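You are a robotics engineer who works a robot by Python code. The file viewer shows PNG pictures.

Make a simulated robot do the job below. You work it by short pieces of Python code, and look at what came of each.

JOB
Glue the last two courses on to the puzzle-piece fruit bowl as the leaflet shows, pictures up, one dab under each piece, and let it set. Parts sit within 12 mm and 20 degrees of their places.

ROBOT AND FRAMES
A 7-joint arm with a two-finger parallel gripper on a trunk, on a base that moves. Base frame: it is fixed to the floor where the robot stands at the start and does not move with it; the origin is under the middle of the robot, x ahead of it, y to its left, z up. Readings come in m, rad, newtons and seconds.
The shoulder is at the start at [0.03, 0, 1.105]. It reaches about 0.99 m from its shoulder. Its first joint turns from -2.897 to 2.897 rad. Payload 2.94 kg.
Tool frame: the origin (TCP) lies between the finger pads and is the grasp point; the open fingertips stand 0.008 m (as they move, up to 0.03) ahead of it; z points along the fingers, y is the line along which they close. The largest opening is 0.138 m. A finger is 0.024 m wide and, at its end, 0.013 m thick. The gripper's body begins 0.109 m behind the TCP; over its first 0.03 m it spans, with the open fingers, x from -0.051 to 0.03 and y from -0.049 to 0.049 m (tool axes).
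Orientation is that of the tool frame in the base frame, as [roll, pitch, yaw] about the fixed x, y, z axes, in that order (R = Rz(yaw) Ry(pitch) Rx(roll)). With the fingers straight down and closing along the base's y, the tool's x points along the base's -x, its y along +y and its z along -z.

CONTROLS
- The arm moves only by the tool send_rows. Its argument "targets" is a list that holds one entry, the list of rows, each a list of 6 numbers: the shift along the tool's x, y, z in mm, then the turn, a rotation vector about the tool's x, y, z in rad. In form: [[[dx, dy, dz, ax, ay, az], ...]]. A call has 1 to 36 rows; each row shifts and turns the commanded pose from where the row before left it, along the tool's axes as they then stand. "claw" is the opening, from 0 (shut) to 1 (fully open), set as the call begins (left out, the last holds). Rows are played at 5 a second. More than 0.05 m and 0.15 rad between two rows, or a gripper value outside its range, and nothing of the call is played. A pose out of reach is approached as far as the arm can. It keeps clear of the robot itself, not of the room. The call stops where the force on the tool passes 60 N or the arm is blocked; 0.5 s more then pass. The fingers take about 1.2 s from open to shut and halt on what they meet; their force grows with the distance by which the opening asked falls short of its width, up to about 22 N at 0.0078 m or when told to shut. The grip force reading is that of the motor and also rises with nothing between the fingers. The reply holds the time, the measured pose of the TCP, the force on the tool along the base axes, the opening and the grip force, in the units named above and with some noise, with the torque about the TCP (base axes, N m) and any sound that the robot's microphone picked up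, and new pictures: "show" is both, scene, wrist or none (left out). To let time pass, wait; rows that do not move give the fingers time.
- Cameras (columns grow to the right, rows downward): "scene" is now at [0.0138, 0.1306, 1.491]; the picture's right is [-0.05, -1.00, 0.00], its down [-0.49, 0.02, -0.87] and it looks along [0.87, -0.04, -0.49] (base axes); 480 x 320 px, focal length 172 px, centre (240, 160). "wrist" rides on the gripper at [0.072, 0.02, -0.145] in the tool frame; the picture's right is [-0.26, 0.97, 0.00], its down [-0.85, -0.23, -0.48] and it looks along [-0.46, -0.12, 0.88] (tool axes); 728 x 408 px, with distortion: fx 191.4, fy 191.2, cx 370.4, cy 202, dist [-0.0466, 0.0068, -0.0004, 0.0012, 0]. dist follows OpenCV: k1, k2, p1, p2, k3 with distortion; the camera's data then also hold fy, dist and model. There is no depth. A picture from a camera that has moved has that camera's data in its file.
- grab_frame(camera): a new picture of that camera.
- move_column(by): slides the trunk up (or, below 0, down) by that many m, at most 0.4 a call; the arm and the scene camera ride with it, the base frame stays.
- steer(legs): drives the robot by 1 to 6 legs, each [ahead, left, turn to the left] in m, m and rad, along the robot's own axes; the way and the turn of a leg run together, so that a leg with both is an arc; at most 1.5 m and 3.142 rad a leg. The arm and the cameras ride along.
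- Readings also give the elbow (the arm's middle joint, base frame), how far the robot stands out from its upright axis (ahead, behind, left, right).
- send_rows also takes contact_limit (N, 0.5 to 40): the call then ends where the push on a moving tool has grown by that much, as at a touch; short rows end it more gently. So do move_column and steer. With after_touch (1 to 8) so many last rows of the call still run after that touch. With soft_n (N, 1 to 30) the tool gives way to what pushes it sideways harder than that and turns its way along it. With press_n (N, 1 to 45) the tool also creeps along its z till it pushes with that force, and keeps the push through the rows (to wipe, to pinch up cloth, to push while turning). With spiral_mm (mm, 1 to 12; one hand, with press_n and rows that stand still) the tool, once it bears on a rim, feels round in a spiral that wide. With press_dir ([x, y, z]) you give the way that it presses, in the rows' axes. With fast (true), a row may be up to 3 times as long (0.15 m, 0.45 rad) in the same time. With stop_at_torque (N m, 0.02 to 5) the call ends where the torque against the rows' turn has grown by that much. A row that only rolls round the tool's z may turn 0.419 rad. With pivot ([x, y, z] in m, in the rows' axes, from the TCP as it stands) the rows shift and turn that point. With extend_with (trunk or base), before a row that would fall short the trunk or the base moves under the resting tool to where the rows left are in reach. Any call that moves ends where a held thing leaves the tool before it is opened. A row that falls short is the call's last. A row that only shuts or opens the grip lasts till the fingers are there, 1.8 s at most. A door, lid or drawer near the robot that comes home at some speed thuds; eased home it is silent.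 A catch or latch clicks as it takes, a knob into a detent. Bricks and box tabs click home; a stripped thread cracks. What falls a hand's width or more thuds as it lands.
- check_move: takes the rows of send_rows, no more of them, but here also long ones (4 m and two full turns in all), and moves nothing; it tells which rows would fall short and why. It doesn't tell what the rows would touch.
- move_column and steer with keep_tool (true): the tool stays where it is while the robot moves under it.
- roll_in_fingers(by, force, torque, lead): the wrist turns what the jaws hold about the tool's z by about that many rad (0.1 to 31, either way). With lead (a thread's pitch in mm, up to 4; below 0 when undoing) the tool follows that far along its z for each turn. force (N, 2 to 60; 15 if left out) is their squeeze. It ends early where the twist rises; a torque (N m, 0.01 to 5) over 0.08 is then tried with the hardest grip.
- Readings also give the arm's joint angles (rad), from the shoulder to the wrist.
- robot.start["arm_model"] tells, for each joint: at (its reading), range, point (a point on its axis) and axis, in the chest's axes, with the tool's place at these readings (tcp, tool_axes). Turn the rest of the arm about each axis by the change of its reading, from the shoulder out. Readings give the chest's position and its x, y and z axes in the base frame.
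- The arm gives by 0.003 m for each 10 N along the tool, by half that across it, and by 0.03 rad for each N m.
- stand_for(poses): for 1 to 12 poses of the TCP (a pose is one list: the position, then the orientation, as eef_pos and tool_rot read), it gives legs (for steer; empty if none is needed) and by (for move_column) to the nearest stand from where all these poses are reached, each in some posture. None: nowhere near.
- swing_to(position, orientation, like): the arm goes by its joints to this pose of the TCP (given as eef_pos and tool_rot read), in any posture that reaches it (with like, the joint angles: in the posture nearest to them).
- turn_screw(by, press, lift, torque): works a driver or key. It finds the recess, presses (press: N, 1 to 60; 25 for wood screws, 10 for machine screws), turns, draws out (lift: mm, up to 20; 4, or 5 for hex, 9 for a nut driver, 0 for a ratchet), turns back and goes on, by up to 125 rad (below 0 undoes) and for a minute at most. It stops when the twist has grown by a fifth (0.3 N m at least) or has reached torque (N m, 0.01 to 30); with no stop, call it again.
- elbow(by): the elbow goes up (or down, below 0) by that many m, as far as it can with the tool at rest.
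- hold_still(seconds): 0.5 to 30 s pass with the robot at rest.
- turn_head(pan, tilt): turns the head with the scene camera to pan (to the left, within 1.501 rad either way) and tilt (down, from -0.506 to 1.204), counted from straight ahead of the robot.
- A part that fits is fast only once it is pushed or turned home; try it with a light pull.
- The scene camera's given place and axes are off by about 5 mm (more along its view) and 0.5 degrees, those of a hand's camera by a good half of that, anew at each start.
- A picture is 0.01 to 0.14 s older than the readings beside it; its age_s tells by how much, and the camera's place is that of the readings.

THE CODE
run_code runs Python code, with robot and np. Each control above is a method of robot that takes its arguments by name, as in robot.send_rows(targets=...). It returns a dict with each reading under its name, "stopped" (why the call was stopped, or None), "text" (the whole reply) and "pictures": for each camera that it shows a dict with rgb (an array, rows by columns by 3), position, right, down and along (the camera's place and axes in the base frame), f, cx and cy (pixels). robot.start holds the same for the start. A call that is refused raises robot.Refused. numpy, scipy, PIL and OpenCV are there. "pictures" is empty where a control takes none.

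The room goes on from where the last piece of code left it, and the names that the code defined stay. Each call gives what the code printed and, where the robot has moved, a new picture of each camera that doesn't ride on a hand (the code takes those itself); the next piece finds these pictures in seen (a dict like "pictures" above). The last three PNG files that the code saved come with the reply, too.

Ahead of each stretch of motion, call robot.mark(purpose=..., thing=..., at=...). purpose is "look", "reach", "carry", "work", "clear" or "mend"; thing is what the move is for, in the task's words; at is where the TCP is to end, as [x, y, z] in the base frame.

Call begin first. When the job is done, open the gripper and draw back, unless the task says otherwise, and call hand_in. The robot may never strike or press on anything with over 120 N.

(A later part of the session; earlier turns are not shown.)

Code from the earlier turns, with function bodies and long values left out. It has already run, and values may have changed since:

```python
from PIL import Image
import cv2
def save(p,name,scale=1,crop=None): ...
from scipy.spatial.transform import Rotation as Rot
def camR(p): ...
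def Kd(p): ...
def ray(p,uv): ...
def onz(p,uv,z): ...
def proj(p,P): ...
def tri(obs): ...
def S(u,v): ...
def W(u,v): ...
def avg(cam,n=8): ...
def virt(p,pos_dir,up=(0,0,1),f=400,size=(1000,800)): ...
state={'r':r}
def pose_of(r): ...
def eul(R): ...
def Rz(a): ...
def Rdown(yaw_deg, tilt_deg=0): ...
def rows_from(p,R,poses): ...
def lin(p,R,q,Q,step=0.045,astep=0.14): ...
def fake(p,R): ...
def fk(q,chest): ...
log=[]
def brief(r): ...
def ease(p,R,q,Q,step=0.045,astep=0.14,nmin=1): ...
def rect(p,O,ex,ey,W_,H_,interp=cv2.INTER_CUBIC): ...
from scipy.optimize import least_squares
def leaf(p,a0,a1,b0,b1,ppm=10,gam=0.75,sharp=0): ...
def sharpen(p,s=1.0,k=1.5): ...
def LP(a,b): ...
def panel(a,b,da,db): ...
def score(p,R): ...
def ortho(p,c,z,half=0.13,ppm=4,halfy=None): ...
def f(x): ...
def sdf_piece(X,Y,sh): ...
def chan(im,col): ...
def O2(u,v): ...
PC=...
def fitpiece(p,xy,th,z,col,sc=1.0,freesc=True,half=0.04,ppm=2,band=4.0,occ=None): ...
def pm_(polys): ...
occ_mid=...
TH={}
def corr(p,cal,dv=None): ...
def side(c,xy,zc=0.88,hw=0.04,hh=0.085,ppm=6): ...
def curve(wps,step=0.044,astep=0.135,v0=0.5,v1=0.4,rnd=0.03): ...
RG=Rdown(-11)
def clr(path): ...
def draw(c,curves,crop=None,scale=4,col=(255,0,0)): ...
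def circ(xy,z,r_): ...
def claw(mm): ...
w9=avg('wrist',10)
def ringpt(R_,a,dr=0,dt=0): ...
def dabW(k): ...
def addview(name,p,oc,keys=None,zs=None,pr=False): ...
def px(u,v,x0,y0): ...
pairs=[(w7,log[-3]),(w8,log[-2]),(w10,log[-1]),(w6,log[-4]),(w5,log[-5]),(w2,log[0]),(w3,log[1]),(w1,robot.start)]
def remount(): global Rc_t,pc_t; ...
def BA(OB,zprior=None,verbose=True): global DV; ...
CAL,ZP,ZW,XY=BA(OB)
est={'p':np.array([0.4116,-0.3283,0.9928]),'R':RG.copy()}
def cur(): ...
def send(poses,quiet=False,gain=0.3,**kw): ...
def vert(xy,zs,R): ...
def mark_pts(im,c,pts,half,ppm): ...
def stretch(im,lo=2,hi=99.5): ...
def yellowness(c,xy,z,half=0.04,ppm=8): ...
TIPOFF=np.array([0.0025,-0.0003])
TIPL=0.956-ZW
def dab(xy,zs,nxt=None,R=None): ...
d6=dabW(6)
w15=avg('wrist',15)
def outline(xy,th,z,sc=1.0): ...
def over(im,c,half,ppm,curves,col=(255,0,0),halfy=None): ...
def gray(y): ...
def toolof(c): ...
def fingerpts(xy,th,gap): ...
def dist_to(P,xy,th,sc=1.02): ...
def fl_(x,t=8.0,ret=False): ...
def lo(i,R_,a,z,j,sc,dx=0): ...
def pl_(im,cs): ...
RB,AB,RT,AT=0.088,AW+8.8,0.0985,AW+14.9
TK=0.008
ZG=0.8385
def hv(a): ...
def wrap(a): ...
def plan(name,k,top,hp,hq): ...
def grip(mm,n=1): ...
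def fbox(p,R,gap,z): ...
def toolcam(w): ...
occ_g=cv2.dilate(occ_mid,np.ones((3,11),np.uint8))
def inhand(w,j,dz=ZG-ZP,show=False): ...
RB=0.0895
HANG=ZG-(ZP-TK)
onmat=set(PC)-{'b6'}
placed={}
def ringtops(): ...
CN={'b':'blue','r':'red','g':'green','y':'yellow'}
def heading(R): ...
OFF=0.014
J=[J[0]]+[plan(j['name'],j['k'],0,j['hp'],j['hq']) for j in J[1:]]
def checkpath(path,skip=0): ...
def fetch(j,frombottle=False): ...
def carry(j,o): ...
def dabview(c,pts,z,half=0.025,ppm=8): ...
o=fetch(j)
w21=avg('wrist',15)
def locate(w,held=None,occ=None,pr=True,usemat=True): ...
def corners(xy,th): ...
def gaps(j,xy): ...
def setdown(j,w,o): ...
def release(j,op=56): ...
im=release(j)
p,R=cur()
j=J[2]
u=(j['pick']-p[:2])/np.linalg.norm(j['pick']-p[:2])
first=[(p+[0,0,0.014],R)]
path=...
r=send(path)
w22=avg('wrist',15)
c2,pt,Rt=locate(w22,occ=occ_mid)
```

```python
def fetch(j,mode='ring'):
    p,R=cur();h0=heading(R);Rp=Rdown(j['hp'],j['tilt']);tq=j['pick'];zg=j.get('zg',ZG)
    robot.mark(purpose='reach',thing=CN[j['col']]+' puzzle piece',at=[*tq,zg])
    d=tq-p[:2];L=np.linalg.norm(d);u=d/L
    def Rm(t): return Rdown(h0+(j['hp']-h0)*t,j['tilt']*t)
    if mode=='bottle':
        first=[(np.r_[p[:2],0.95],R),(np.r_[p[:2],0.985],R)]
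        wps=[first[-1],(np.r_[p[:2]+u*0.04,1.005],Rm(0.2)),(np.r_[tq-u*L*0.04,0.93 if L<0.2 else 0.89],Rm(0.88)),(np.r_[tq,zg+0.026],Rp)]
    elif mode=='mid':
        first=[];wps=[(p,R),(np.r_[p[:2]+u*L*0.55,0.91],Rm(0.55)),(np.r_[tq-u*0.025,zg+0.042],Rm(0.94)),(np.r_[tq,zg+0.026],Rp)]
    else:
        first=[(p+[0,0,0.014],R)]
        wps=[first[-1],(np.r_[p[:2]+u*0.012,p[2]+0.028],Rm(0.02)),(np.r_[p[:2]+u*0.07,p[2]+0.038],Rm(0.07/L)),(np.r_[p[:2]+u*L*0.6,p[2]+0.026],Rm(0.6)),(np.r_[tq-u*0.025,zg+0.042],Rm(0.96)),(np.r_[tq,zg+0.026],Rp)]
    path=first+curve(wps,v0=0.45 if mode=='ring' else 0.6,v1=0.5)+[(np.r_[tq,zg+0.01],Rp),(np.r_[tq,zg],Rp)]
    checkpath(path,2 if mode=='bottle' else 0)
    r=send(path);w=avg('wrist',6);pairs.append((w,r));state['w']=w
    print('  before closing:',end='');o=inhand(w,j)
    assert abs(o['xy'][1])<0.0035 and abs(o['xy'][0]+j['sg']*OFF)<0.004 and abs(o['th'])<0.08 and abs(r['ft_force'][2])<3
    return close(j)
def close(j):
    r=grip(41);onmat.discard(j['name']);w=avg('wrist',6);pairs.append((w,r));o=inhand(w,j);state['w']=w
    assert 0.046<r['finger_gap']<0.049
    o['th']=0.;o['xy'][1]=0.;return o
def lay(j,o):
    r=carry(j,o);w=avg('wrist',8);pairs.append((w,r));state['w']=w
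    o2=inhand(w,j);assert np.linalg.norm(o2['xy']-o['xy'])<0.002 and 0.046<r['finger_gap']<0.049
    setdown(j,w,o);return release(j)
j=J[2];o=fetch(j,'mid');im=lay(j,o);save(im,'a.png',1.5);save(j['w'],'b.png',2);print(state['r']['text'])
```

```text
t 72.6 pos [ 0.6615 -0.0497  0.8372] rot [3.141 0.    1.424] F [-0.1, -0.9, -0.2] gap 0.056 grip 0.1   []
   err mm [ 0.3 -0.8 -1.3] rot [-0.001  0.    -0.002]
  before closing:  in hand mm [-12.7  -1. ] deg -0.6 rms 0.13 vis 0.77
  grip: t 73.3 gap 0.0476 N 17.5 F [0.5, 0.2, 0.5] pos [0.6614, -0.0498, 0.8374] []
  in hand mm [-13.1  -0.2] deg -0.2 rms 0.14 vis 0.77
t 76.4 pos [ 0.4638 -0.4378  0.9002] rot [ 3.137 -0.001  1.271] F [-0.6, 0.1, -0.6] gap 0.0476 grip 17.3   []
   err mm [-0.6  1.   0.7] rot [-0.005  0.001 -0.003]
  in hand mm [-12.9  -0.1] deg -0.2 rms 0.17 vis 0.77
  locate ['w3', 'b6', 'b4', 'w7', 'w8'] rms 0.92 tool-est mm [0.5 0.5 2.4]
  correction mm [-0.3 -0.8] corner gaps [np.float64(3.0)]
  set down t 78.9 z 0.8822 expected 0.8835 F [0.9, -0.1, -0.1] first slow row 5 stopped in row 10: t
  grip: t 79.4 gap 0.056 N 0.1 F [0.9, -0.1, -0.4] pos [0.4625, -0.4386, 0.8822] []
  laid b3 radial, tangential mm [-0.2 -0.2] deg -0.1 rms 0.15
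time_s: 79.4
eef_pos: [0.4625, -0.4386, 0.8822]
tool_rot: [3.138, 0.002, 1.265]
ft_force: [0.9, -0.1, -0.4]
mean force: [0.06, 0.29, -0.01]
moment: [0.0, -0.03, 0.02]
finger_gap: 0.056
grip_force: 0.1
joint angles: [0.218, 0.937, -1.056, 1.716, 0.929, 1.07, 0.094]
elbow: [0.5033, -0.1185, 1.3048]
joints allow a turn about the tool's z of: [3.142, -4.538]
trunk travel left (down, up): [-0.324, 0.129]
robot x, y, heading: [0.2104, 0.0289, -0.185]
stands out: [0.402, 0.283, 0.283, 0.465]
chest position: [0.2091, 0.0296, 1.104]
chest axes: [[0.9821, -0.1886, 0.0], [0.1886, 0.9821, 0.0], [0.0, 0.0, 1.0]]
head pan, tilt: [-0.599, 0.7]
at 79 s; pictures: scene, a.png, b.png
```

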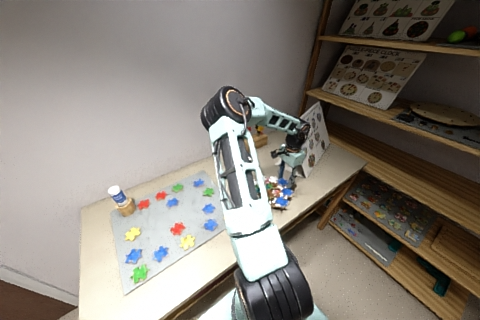

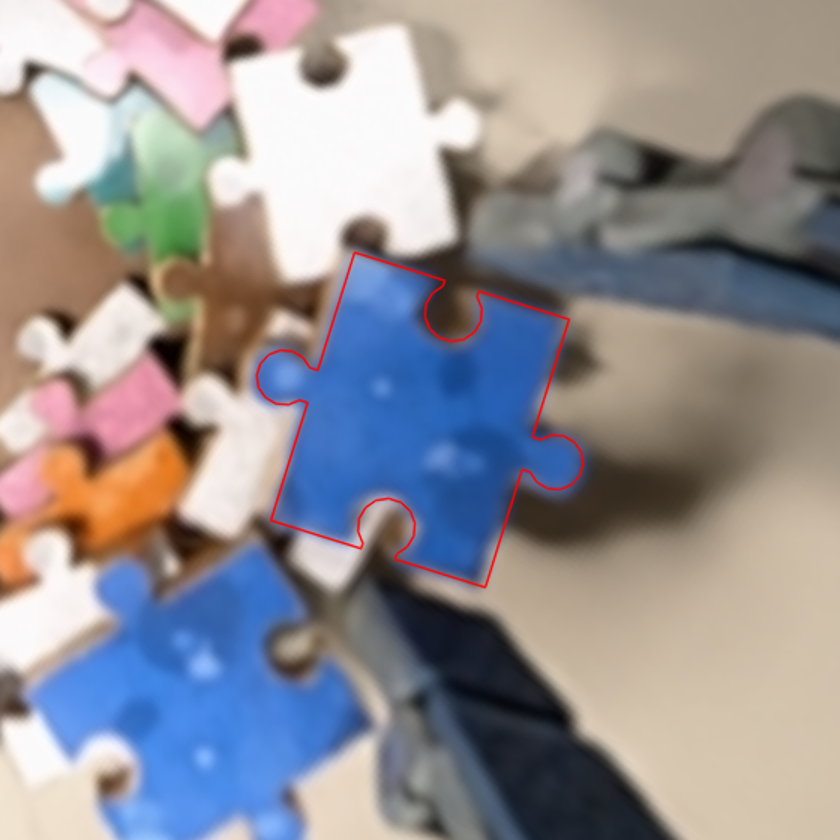

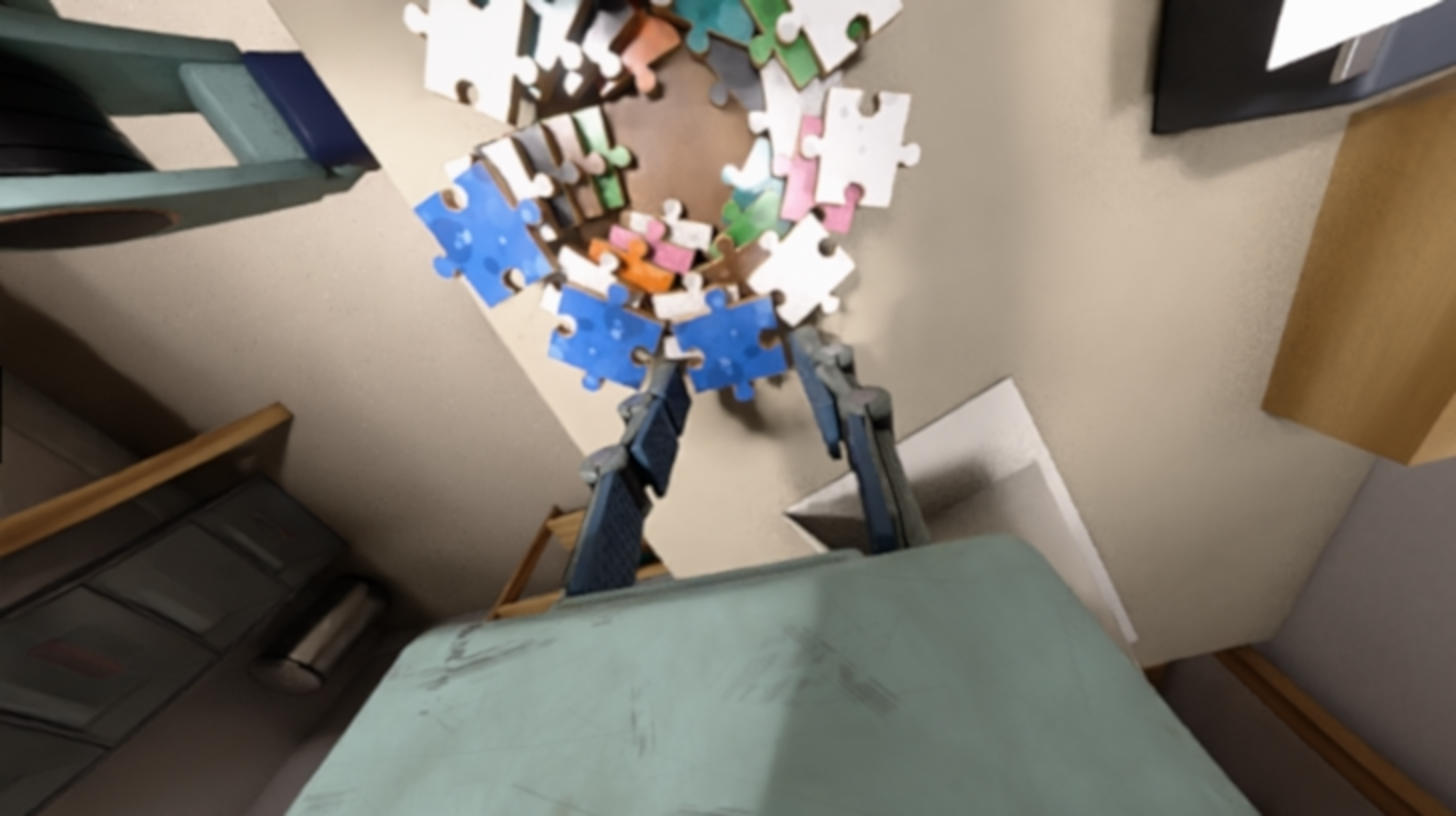

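```python
GRASP=np.array([0.885,0.154,0.925])
def bottleshift(w):
    # shift of the held bottle against the first grasp, from the label (px)
    f_=lambda x:cv2.resize(chan(x['rgb'],'b'),None,fx=4,fy=4,interpolation=cv2.INTER_CUBIC)
    A=f_(w15);B=f_(w);out=[]
    for (x0,y0,x1,y1) in((362,160,380,170),(358,182,382,191)):
        T=A[y0*4:y1*4,x0*4:x1*4];m=cv2.matchTemplate(B[y0*4-24:y1*4+24,x0*4-8:x1*4+8],T,cv2.TM_CCOEFF_NORMED);i,k=np.unravel_index(m.argmax(),m.shape);out.append((i-24)/4)
    return out
def getbottle():
    p,R=cur();h0=heading(R);tq=GRASP[:2];d=tq-p[:2];L=np.linalg.norm(d);u=d/L
    robot.mark(purpose='reach',thing='glue bottle',at=GRASP.tolist())
    def Rm(t): return Rdown(h0+(-11-h0)*t)
    first=[(p+[0,0,0.014],R)]
    path=first+curve([first[0],(np.r_[p[:2]+u*0.012,p[2]+0.03],Rm(0.02)),(np.r_[p[:2]+u*L*0.5,0.985],Rm(0.55)),(np.r_[tq-u*0.05,1.008],Rm(0.95)),(np.r_[tq,0.993],RG)],v0=0.45,v1=0.5)
    n=len(path);path+=vert(tq,[0.968,0.94,0.925],RG);checkpath(path[:n])
    r=send(path);w=avg('wrist',6);pairs.append((w,r));state['w']=w
    assert abs(r['ft_force'][2])<3
    r=grip(36);w=avg('wrist',6);state['w']=w;assert 0.038<r['finger_gap']<0.041
    print('  label shift px',bottleshift(w));return w
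def bottleto(xy,zs):
    p,R=cur();q=np.array(xy)-TIPOFF;d=q-p[:2];L=np.linalg.norm(d);u=d/L;zh=zs+TIPL+0.013
    robot.mark(purpose='carry',thing='glue bottle',at=[*q,zh])
    first=vert(p[:2],[0.94,0.975],RG)
    path=first+curve([first[-1],(np.r_[p[:2]+u*0.004,0.995],RG),(np.r_[p[:2]+u*0.06,1.012],RG),(np.r_[q-u*0.04,zh+0.022],RG),(np.r_[q,zh],RG)],v0=0.5)
    assert 'every row' in robot.check_move(targets=[rows_from(p,R,path)])['text']
    return send(path)
w23=getbottle()
save(np.hstack([np.array(Image.fromarray(w['rgb']).crop((325,135,415,245)).resize((630,770),Image.BICUBIC)) for w in (w9,w23)]),'a.png')
```

```text
t 84.6 pos [0.8877 0.1553 0.9224] rot [-3.137 -0.002  2.949] F [1.1, -0.2, -0.4] gap 0.056 grip 0.1   []
   err mm [ 2.7  1.3 -2.6] rot [0.005 0.002 0.001]
  grip: t 85.4 gap 0.0397 N 8.3 F [-0.8, 0.1, -0.6] pos [0.8877, 0.1551, 0.9224] []
  label shift px [np.float64(-3.25), np.float64(-3.75)]
at 85 s; pictures: scene, a.png
```

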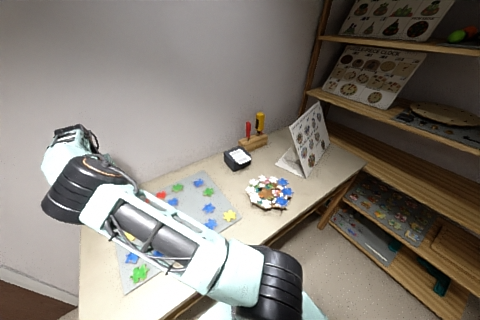

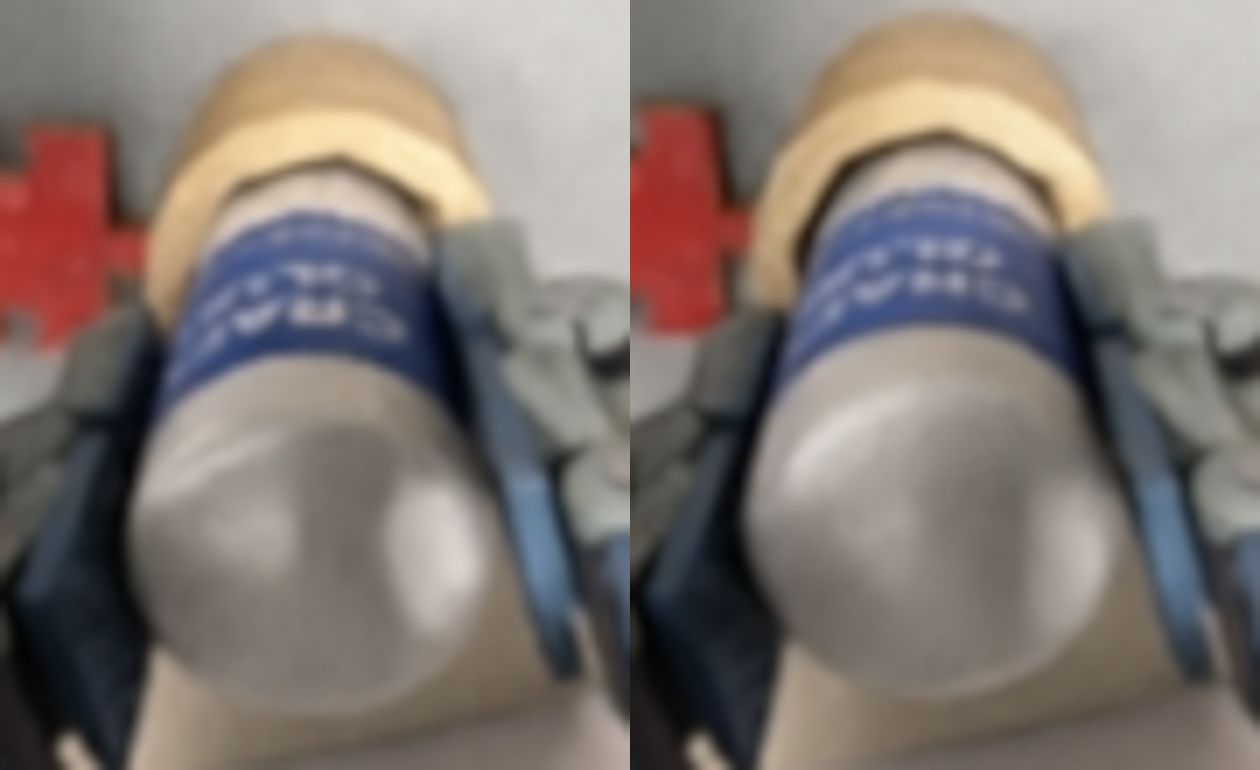

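```python
def send(poses,quiet=False,gain=0.5,**kw):
    p,R=cur();rows=rows_from(p,R,poses)
    r=robot.send_rows(targets=[rows],**kw);state['r']=r;log.append(r)
    pm,Rm=pose_of(r);q,Q=np.array(poses[-1][0],float),poses[-1][1]
    err=pm-q;w=Rot.from_matrix(Q.T@Rm).as_rotvec()
    est['p']=pm.copy() if (r['stopped'] or np.linalg.norm(err)>0.005) else q+gain*err
    est['R']=Q@Rot.from_rotvec(w*(0.15 if np.linalg.norm(w)<0.015 else 1)).as_matrix()
    if not quiet: print('t %.1f'%r['time_s'],'pos',pm,'err mm',(err*1000).round(1),'rot',w.round(3),'F',r['ft_force'],'gap',r['finger_gap'],r['stopped'] or '')
    return r
def bottlecal(w):
    global TIPOFF,TIPL,HELD
    pm=np.mean([log[-1]['eef_pos'],log[-2]['eef_pos']],0);est['p']=0.75*pm+0.25*est['p'];HELD=est['p'].copy()
    dz=0.9247-HELD[2];s=np.mean(bottleshift(w))/1000
    TIPOFF=np.array([0.0025,-0.0003])+(s-0.28*dz)*1.0*hv(-11);TIPL=0.1037-dz
    print('  held at',HELD,'tip offset',TIPOFF,'length',TIPL)
def dab(xy,zs,nxt=None):
    R=RG;zc=zs+TIPL;q=np.array(xy)-TIPOFF;p,_=cur()
    robot.mark(purpose='work',thing='dab of glue',at=[*q,zc])
    n=max(2,int(np.ceil((p[2]-(zc+0.0025))/0.005)))
    down=[(np.r_[p[:2]+(q-p[:2])*min(1,t*2),p[2]+(zc+0.0025-p[2])*t],R) for t in np.arange(1,n+1)/n]
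    down+=vert(q,zc+0.0025-0.0008*np.arange(1,14),R);zb=down[-1][0][2]
    if nxt is None: aft=[(np.r_[q,zb+0.006],R),(np.r_[q,zb+0.02],R)]
    else:
        n_=np.array(nxt)-TIPOFF;aft=[(np.r_[q,zb+0.008],R),(np.r_[q+(n_-q)*0.3,zb+0.016],R),(np.r_[q+(n_-q)*0.8,zb+0.016],R),(np.r_[n_,zb+0.013],R)]
    r=send(down+aft,contact_limit=2.0,after_touch=len(aft),quiet=True)
    touch=[l for l in r['text'].split('\n') if 'touch' in l or 'sound' in l or 'heard' in l]
    zt=r['eef_pos'][2]-(aft[-1][0][2]-zb)
    print('dab t',r['time_s'],'slow rows',n+1,'-',len(down),touch,'stop z %.4f (expected %.4f)'%(zt,zc),r['stopped'],r['finger_gap'])
    assert touch and abs(zt-zc)<0.004
    return r
def dabs(pts,zs):
    bottleto(pts[0],zs);ws=[]
    for i,q in enumerate(pts):
        dab(q,zs,pts[i+1] if i+1<len(pts) else None);ws.append(avg('wrist',12))
    return ws
bottlecal(w23)
pts=[dabW(k) for k in(7,8,0)];ws=dabs(pts,ZW)
save(np.hstack([dabview(corr(ws[0],CAL),pts[:1],ZW),dabview(corr(ws[1],CAL),pts[:2],ZW)]),'a.png');save(ws[2],'b.png',4,(240,60,520,280))
```

```text
held at [0.8873 0.155  0.9227] tip offset [-0.0015  0.0005] length 0.10174124999999999
t 89.9 pos [ 0.5224 -0.4207  0.9684] err mm [-1.3 -0.4  1.3] rot [0.003 0.002 0.001] F [0.3, 0.5, -0.8] gap 0.0397 
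dab t 93.4 slow rows 4 - 16 ['a touch in row 9; it went on from row 17'] stop z 0.9547 (expected 0.9541) None 0.0397
dab t 96.6 slow rows 4 - 16 ['a touch in row 8; it went on from row 17'] stop z 0.9539 (expected 0.9541) None 0.0397
dab t 99.7 slow rows 4 - 16 ['a touch in row 8; it went on from row 17'] stop z 0.9552 (expected 0.9541) None 0.0397
at 100 s; pictures: scene, a.png, b.png
```

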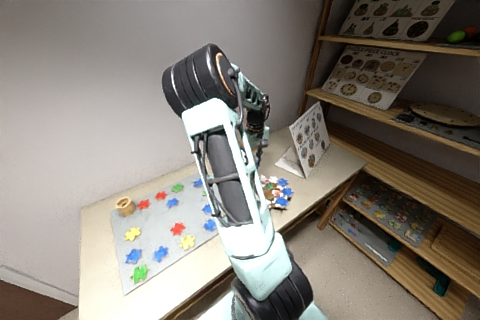

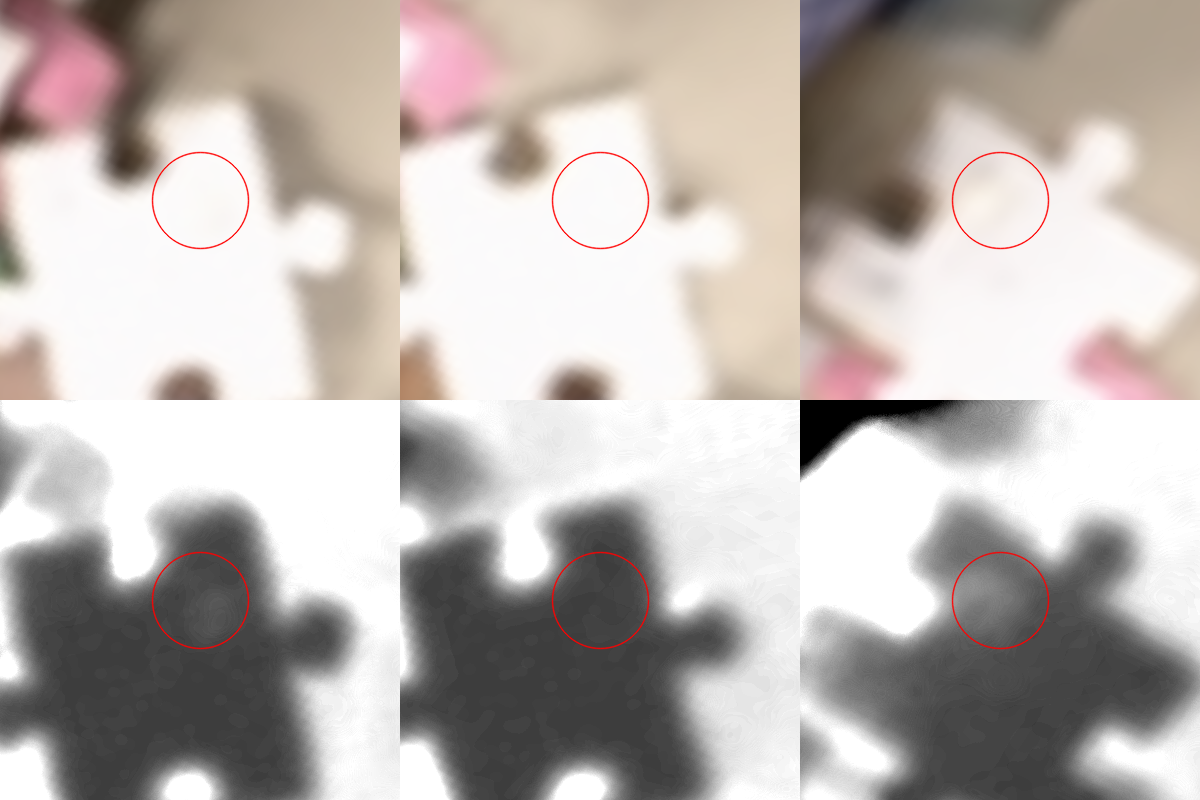

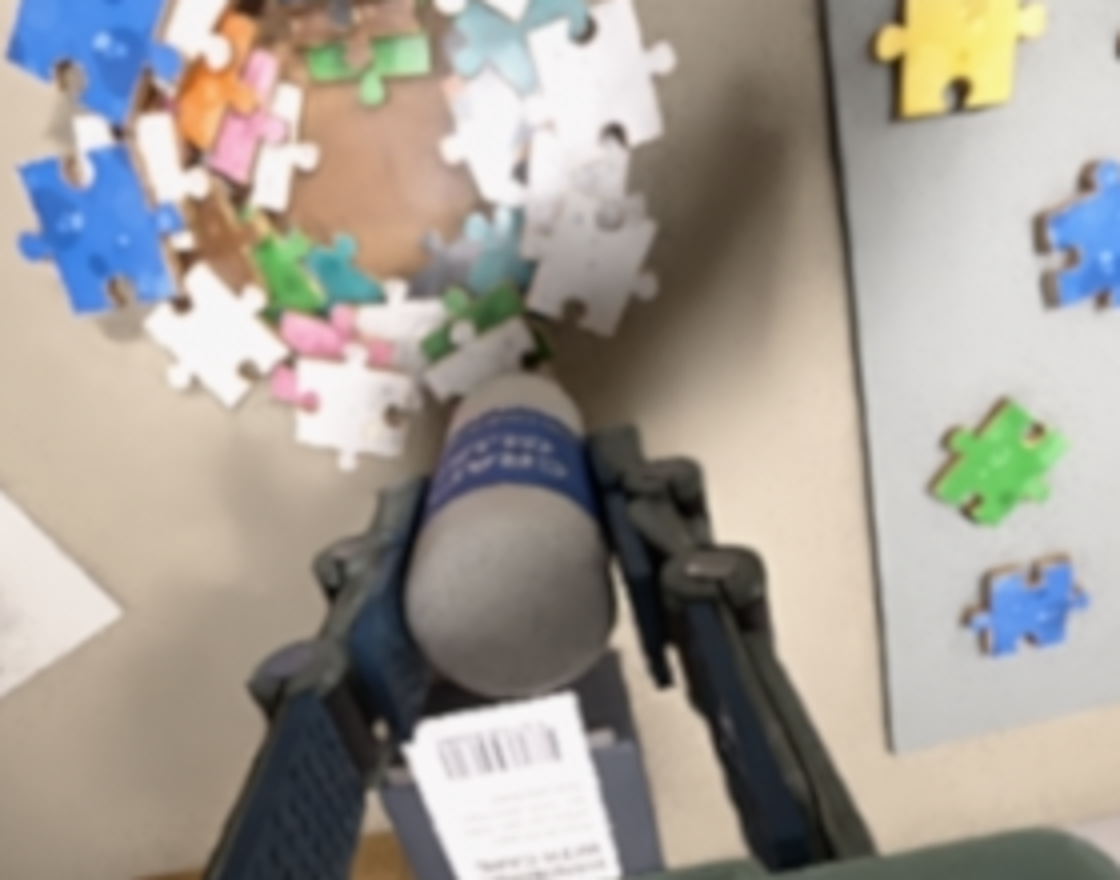

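```python
occ_b=cv2.dilate(occ_mid,np.ones((3,21),np.uint8));cv2.ellipse(occ_b,(370,195),(30,48),0,0,360,1,-1)
def vistool(w,at):
    keep=est['p'].copy();est['p']=np.array(at);c2,pt,Rt=locate(w,occ=occ_b);est['p']=keep;return c2,pt
def putbottle(wg):
    _,hv_=vistool(wg,HELD)
    p,R=cur();q=HELD[:2];d=q-p[:2];L=np.linalg.norm(d);u=d/L;zh=HELD[2]+0.061
    robot.mark(purpose='carry',thing='glue bottle (back to its holder)',at=HELD.tolist())
    path=curve([(p,R),(np.r_[p[:2]+u*0.08,max(p[2]+0.012,0.995)],RG),(np.r_[q-u*0.04,zh+0.018],RG),(np.r_[q,zh],RG)],v0=0.5)
    assert 'every row' in robot.check_move(targets=[rows_from(p,R,path)])['text']
    r=send(path);w=avg('wrist',8);c2,pt,Rt=locate(w,occ=occ_b);state['w']=w
    d=(hv_-pt)[:2];print('  correction mm',(d*1000).round(1));assert np.linalg.norm(d)<0.005
    p,R=cur();q=p[:2]+d;z=HELD[2]
    r=send(vert(q,[z+0.046,z+0.022],RG)+vert(q,z+np.array([0.016,0.011,0.006,0.003,0.001,0]),RG),contact_limit=4)
    assert abs(r['eef_pos'][2]-z)<0.003
    robot.mark(purpose='clear',thing='glue bottle',at=[*q,0.99])
    grip(56);w=avg('wrist',6)
    return np.array(Image.fromarray(w['rgb']).crop((310,125,430,250)).resize((720,750),Image.BICUBIC))
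im=putbottle(w23);save(im,'a.png')
```

```text
locate ['r2', 'b7', 'b2', 'g2', 'r3', 'r1', 'b5'] rms 0.36 tool-est mm [-0.2 -1.   0.6]
t 103.1 pos [0.8884 0.1561 0.9815] err mm [ 1.1  1.1 -2.2] rot [-0.     0.006  0.001] F [0.6, -0.7, -1.8] gap 0.0397 
  locate ['r2', 'b7', 'b2', 'g2', 'r3', 'r1', 'b5'] rms 0.28 tool-est mm [ 0.1 -0.4 -0.5]
  correction mm [-0.8 -1.1]
t 106.0 pos [0.8882 0.1534 0.9227] err mm [ 1.2 -1.1 -0. ] rot [-0.     0.006  0.001] F [-0.3, -0.7, 0.1] gap 0.0397 
  grip: t 106.8 gap 0.0553 N 0.1 F [0.8, 0.2, -0.6] pos [0.8879, 0.1531, 0.9221] []
at 107 s; pictures: scene, a.png
```

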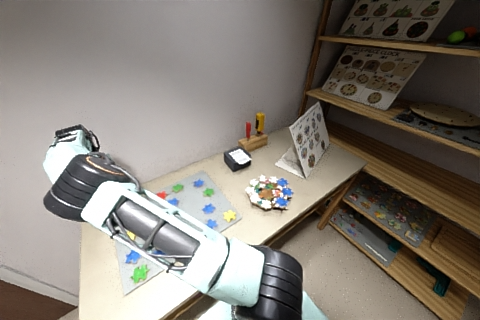

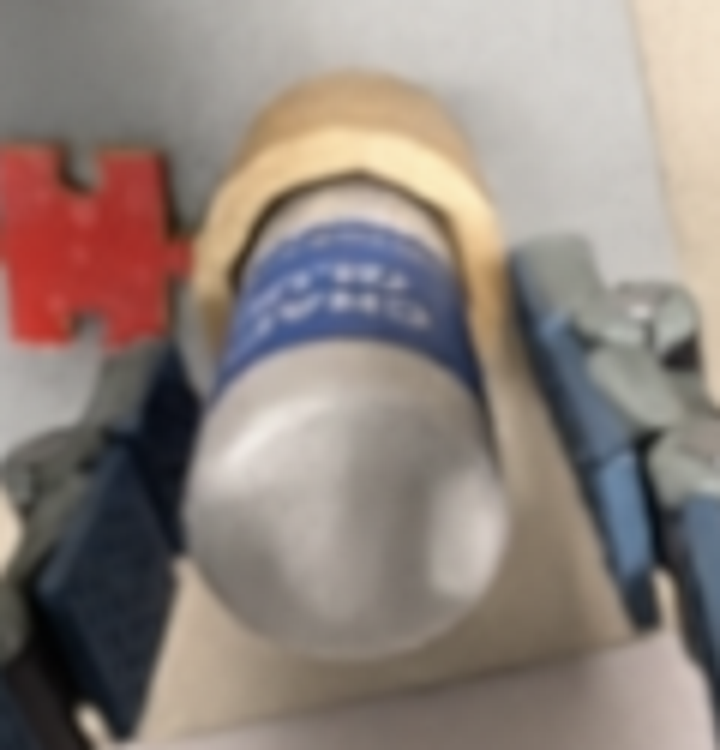

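```python
j=J[3];o=fetch(j,'bottle');im=lay(j,o);save(im,'a.png',1.5)
save(np.hstack([dabview(j['cam'],pts[1:],ZW)]),'b.png');save(j['w'],'c.png',2)
for j_ in J[4:]:
    P=fingerpts(j_['pick'],np.radians(j_['hp']),56);print(j_['name'],sorted((round(dist_to(P,XY[i],TH[i],1.06),1),i) for i in onmat if i!=j_['name'])[0])
```

```text
t 110.9 pos [ 0.7755 -0.0171  0.8377] err mm [-0.6 -0.5 -0.8] rot [ 0.002 -0.    -0.   ] F [0.9, -0.4, 0.5] gap 0.0553 
  before closing:  in hand mm [-14.   -0.2] deg 0.3 rms 0.19 vis 0.78
  grip: t 111.6 gap 0.0471 N 17.4 F [0.5, -0.6, -0.2] pos [0.7761, -0.0172, 0.8382] []
  in hand mm [-14.7  -0.3] deg 0.2 rms 0.19 vis 0.79
t 114.9 pos [ 0.5355 -0.4367  0.9019] err mm [0.4 0.4 2.4] rot [ 0.006 -0.005  0.003] F [0.6, -0.8, -0.1] gap 0.0471 
  in hand mm [-14.7  -0.1] deg -0.1 rms 0.14 vis 0.79
  locate ['b6', 'b4', 'b3', 'w8'] rms 0.67 tool-est mm [0.1 0.6 1.6]
  correction mm [-0.2 -0.8] corner gaps [np.float64(3.3)]
  set down t 117.0 z 0.8837 expected 0.8835 F [-0.3, -0.5, -0.2] first slow row 5 stopped in row 8: th
  grip: t 117.5 gap 0.0559 N 0.1 F [-0.1, 0.5, -0.3] pos [0.5359, -0.4384, 0.8837] []
  laid b5 radial, tangential mm [ 0.8 -0.1] deg -0.2 rms 0.13
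b1 (np.float64(4.2), 'b2')
b2 (np.float64(23.2), 'g1')
b9 (np.float64(14.4), 'y3')
b7 (np.float64(18.0), 'g1')
b8 (np.float64(22.9), 'b9')
at 118 s; pictures: scene, a.png, b.png, c.png
```

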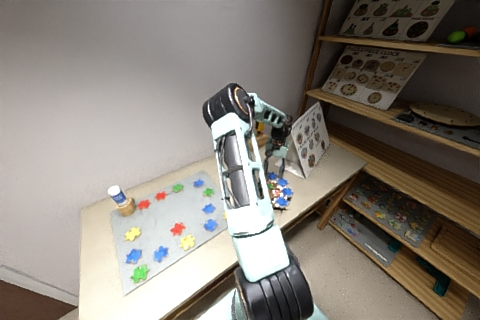

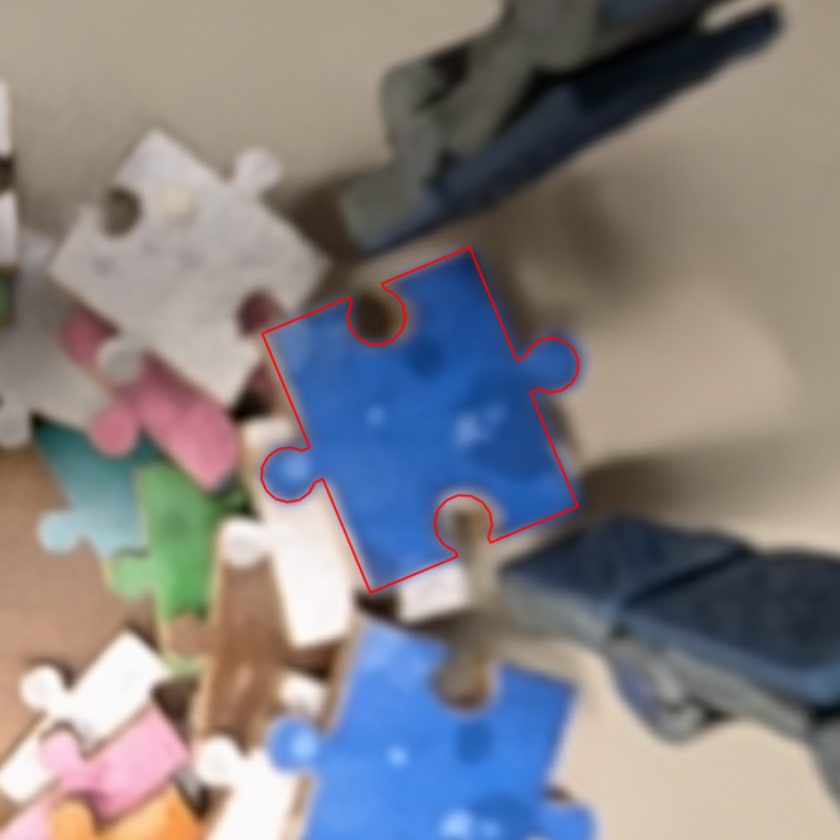

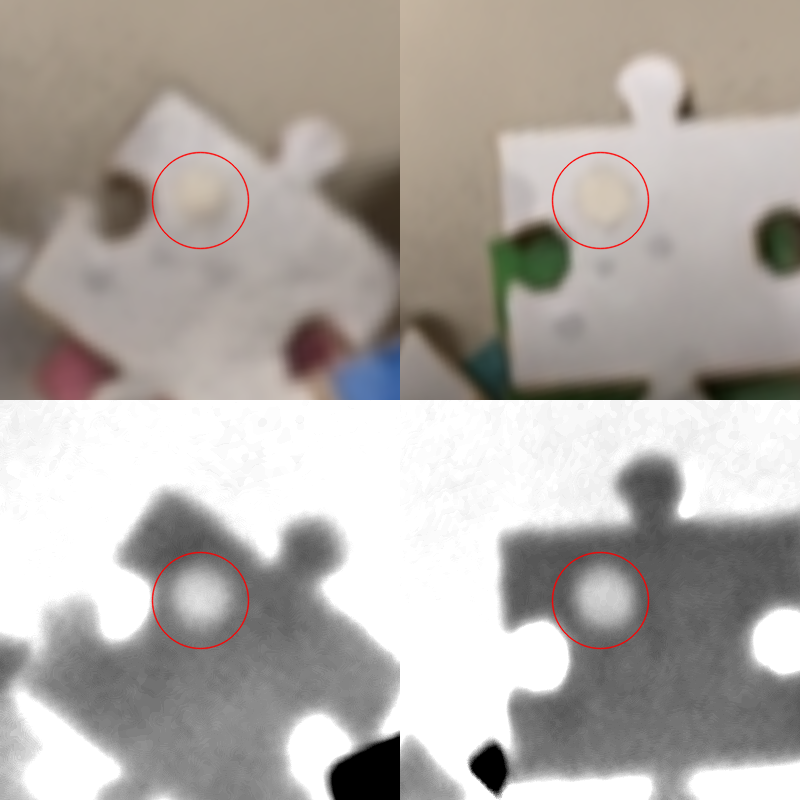

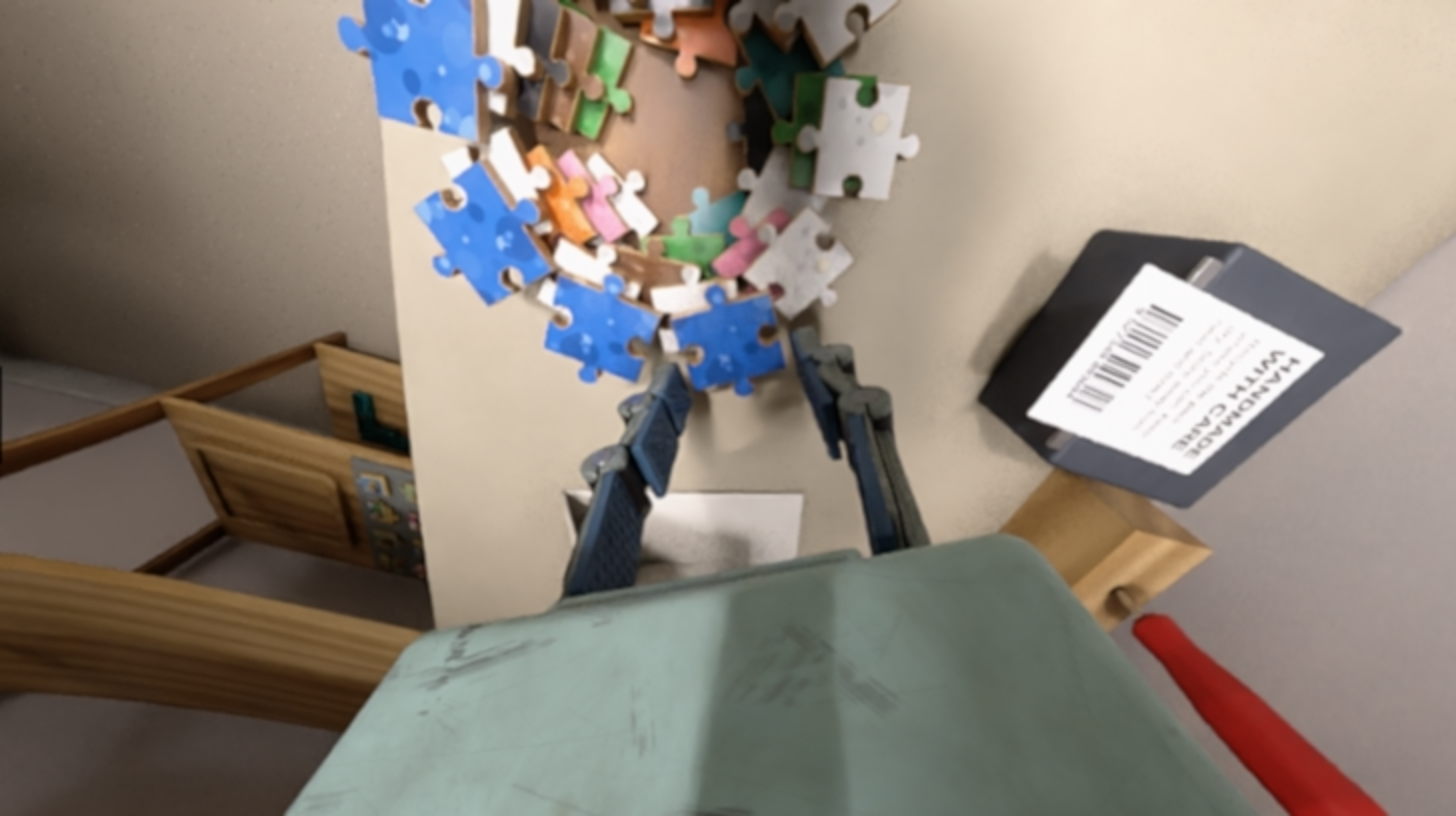

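```python
ims=[]
for j in J[4:6]:
    o=fetch(j);ims.append(lay(j,o))
save(np.hstack(ims),'a.png',1.3);save(j['w'],'b.png',2)
```

```text
t 120.5 pos [ 0.5654 -0.0695  0.8379] err mm [-2.4  1.9 -0.6] rot [ 0.001 -0.003 -0.004] F [0.0, -0.4, 2.2] gap 0.0559 
  before closing:  in hand mm [-11.9   1. ] deg -0.5 rms 0.15 vis 0.75
  grip: t 121.3 gap 0.0476 N 16.7 F [-0.1, -0.8, 3.7] pos [0.565, -0.0695, 0.8383] []
  in hand mm [-12.1  -0.4] deg -0.3 rms 0.17 vis 0.76
t 124.0 pos [ 0.5869 -0.3895  0.8992] err mm [ 1.7 -1.9 -0.3] rot [ 0.003  0.002 -0.004] F [0.1, 1.3, -0.7] gap 0.0476 
  in hand mm [-12.5  -0.4] deg -0.3 rms 0.14 vis 0.76
  locate ['b4', 'b3', 'b5', 'g1', 'b7', 'b2'] rms 0.45 tool-est mm [ 0.1 -0.8  0.4]
  correction mm [-0.9  1.8] corner gaps [np.float64(3.6)]
  set down t 126.4 z 0.8826 expected 0.8835 F [-0.2, -0.6, 0.2] first slow row 4 stopped in row 10: t
  grip: t 127.0 gap 0.056 N 0.0 F [-0.5, 0.1, -0.5] pos [0.5846, -0.3859, 0.8826] []
  laid b1 radial, tangential mm [-1.7  0.8] deg -0.3 rms 0.13
t 129.7 pos [ 0.6481 -0.1015  0.838 ] err mm [ 0.9 -0.6 -0.5] rot [ 0.003 -0.003 -0.001] F [0.6, 0.4, 0.0] gap 0.056 
  before closing:  in hand mm [-14.2   0.4] deg 0.3 rms 0.12 vis 0.78
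  grip: t 130.6 gap 0.0477 N 17.4 F [0.2, 0.2, -0.2] pos [0.6481, -0.1015, 0.8377] []
  in hand mm [-14.5  -0.2] deg -0.0 rms 0.14 vis 0.78
t 132.6 pos [ 0.5955 -0.3183  0.8985] err mm [-0.9 -0.2 -1. ] rot [-0.004 -0.002  0.004] F [-0.7, 0.6, -0.1] gap 0.0477 
  in hand mm [-14.9  -0.4] deg -0.3 rms 0.21 vis 0.79
  locate ['w2', 'w3', 'b3', 'b5', 'b1', 'g1', 'y1'] rms 0.54 tool-est mm [-0.9 -0.6  0.9]
  correction mm [1.4 0.7] corner gaps [np.float64(2.0)]
Traceback (most recent call last):
  File "code48", line 4, in <module>
    o=fetch(j);ims.append(lay(j,o))
                          ~~~^^^^^
  File "code43", line 28, in lay
    setdown(j,w,o);return release(j)
    ~~~~~~~^^^^^^^
  File "code42", line 38, in setdown
    assert np.linalg.norm(d)<0.005 and min(gaps(j,j['c'])+[9])>2
           ^^^^^^^^^^^^^^^^^^^^^^^^^^^^^^^^^^^^^^^^^^^^^^^^^^^^^
AssertionError
at 133 s; pictures: scene
```

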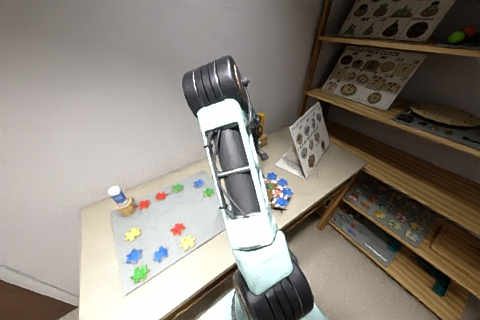

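```python
def aimfor(j):
    best=None;R_=RT if j['top'] else RB
    for dr in np.arange(0,3.1,0.5):
        for dt in np.arange(-2.5,2.6,0.5):
            q=ringpt(R_,j['ang'],dr/1000,dt/1000);g_=min(gaps(j,q)+[9]);cst=np.hypot(dr,dt)+10*max(0,3.2-g_)
            if best is None or cst<best[0]: best=(cst,q,dr,dt,g_)
    j['c']=best[1];print('  aim shift',best[2:])
def lay(j,o):
    aimfor(j);r=carry(j,o);w=avg('wrist',8);pairs.append((w,r));state['w']=w
    o2=inhand(w,j);assert np.linalg.norm(o2['xy']-o['xy'])<0.002 and 0.046<r['finger_gap']<0.049
    o['xy'][0]=(o['xy'][0]+o2['xy'][0])/2
    setdown(j,w,o);return release(j)
aimfor(j);setdown(j,state['w'],o);ims.append(release(j))
save(np.hstack(ims),'a.png',1.3);save(j['w'],'b.png',2)
```

```text
aim shift (np.float64(1.0), np.float64(1.0), np.float64(3.5))
  locate ['w2', 'w3', 'b3', 'b5', 'b1', 'g1', 'y1'] rms 0.54 tool-est mm [-0.9 -0.6  0.9]
  correction mm [2.1 1.9] corner gaps [np.float64(3.5)]
  set down t 135.0 z 0.8828 expected 0.8835 F [0.5, 0.3, -0.8] first slow row 4 stopped in row 9: th
  grip: t 135.5 gap 0.0561 N 0.1 F [-0.6, 0.7, 0.6] pos [0.5983, -0.3159, 0.8828] []
  laid b2 radial, tangential mm [1.9 0.9] deg -0.1 rms 0.17
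at 136 s; pictures: scene, a.png, b.png
```

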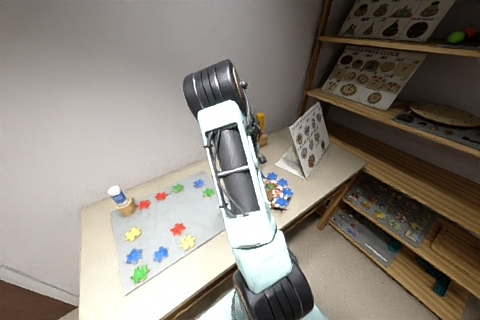

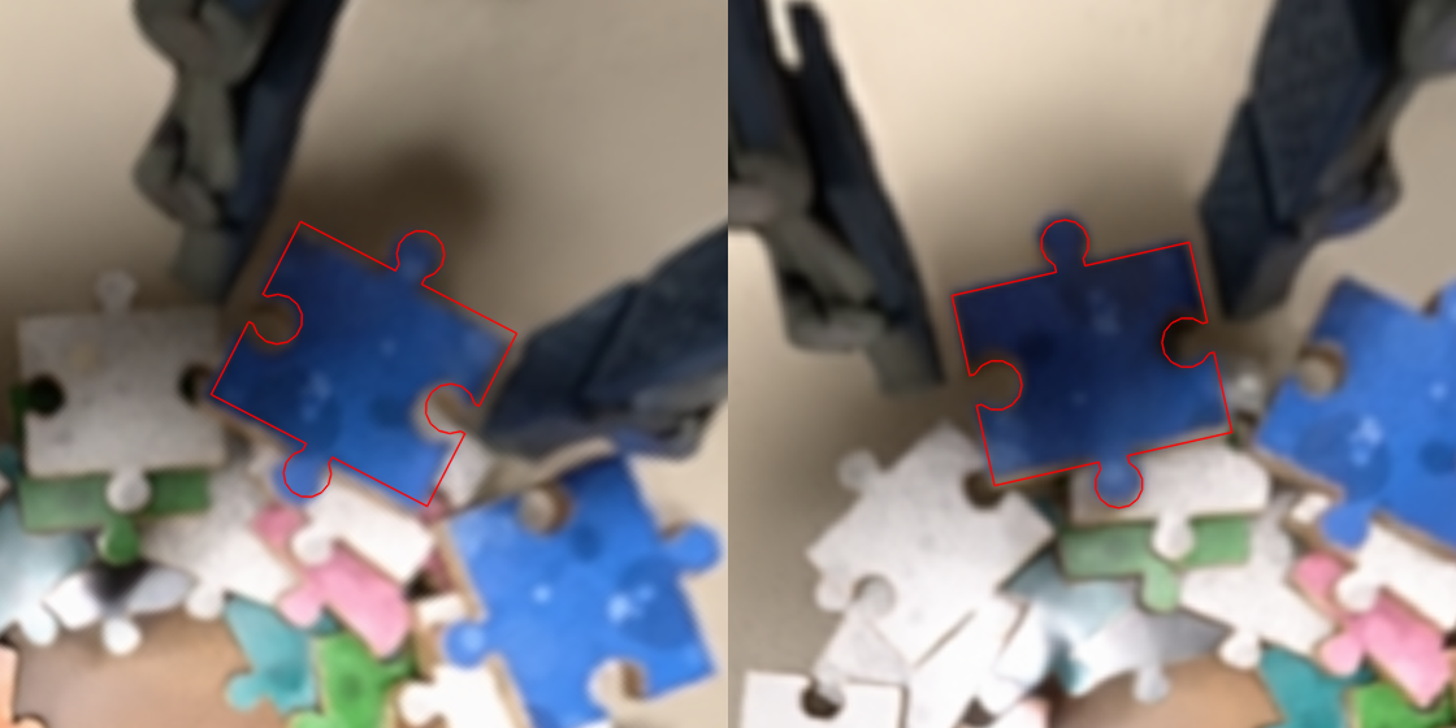

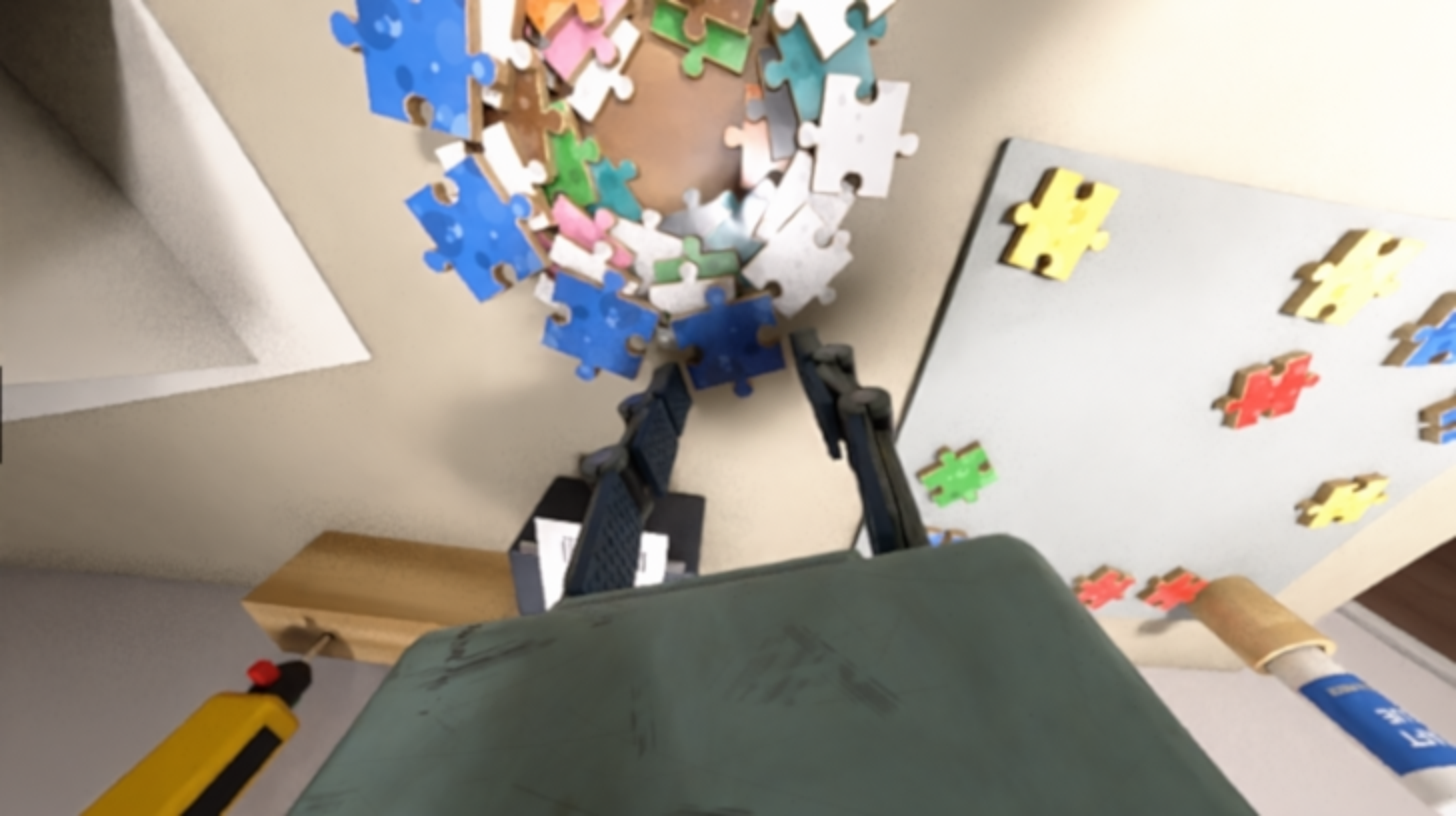

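```python
GRASP=np.array([0.8853,0.1538,0.925])
wg=getbottle();bottlecal(wg)
pts=[dabW(k) for k in(1,2,3)];ws=dabs(pts,ZW)
save(np.hstack([dabview(corr(ws[0],CAL),pts[:1],ZW),dabview(corr(ws[1],CAL),pts[:2],ZW)]),'a.png');save(ws[2],'b.png',4,(240,60,520,280))
```

```text
t 139.9 pos [0.8856 0.1545 0.9237] err mm [ 0.3  0.7 -1.3] rot [ 0.    -0.003 -0.001] F [0.1, 1.0, -1.2] gap 0.0561 
  grip: t 140.4 gap 0.0397 N 7.1 F [0.4, -0.2, -0.2] pos [0.8856, 0.1545, 0.9237] []
  label shift px [np.float64(-2.0), np.float64(-2.5)]
  held at [0.8856 0.1544 0.9238] tip offset [0.     0.0002] length 0.10282187499999994
t 144.2 pos [ 0.5488 -0.2795  0.9692] err mm [-0.9 -1.4  1.1] rot [-0.003  0.001 -0.001] F [-0.7, -0.6, -1.7] gap 0.0397 
dab t 147.3 slow rows 4 - 16 ['a touch in row 7; it went on from row 17'] stop z 0.9555 (expected 0.9551) None 0.0397
dab t 150.6 slow rows 4 - 16 ['a touch in row 8; it went on from row 17'] stop z 0.9542 (expected 0.9551) None 0.0397
dab t 153.7 slow rows 3 - 15 ['a touch in row 9; it went on from row 16'] stop z 0.9563 (expected 0.9551) None 0.0397
at 154 s; pictures: scene, a.png, b.png
```

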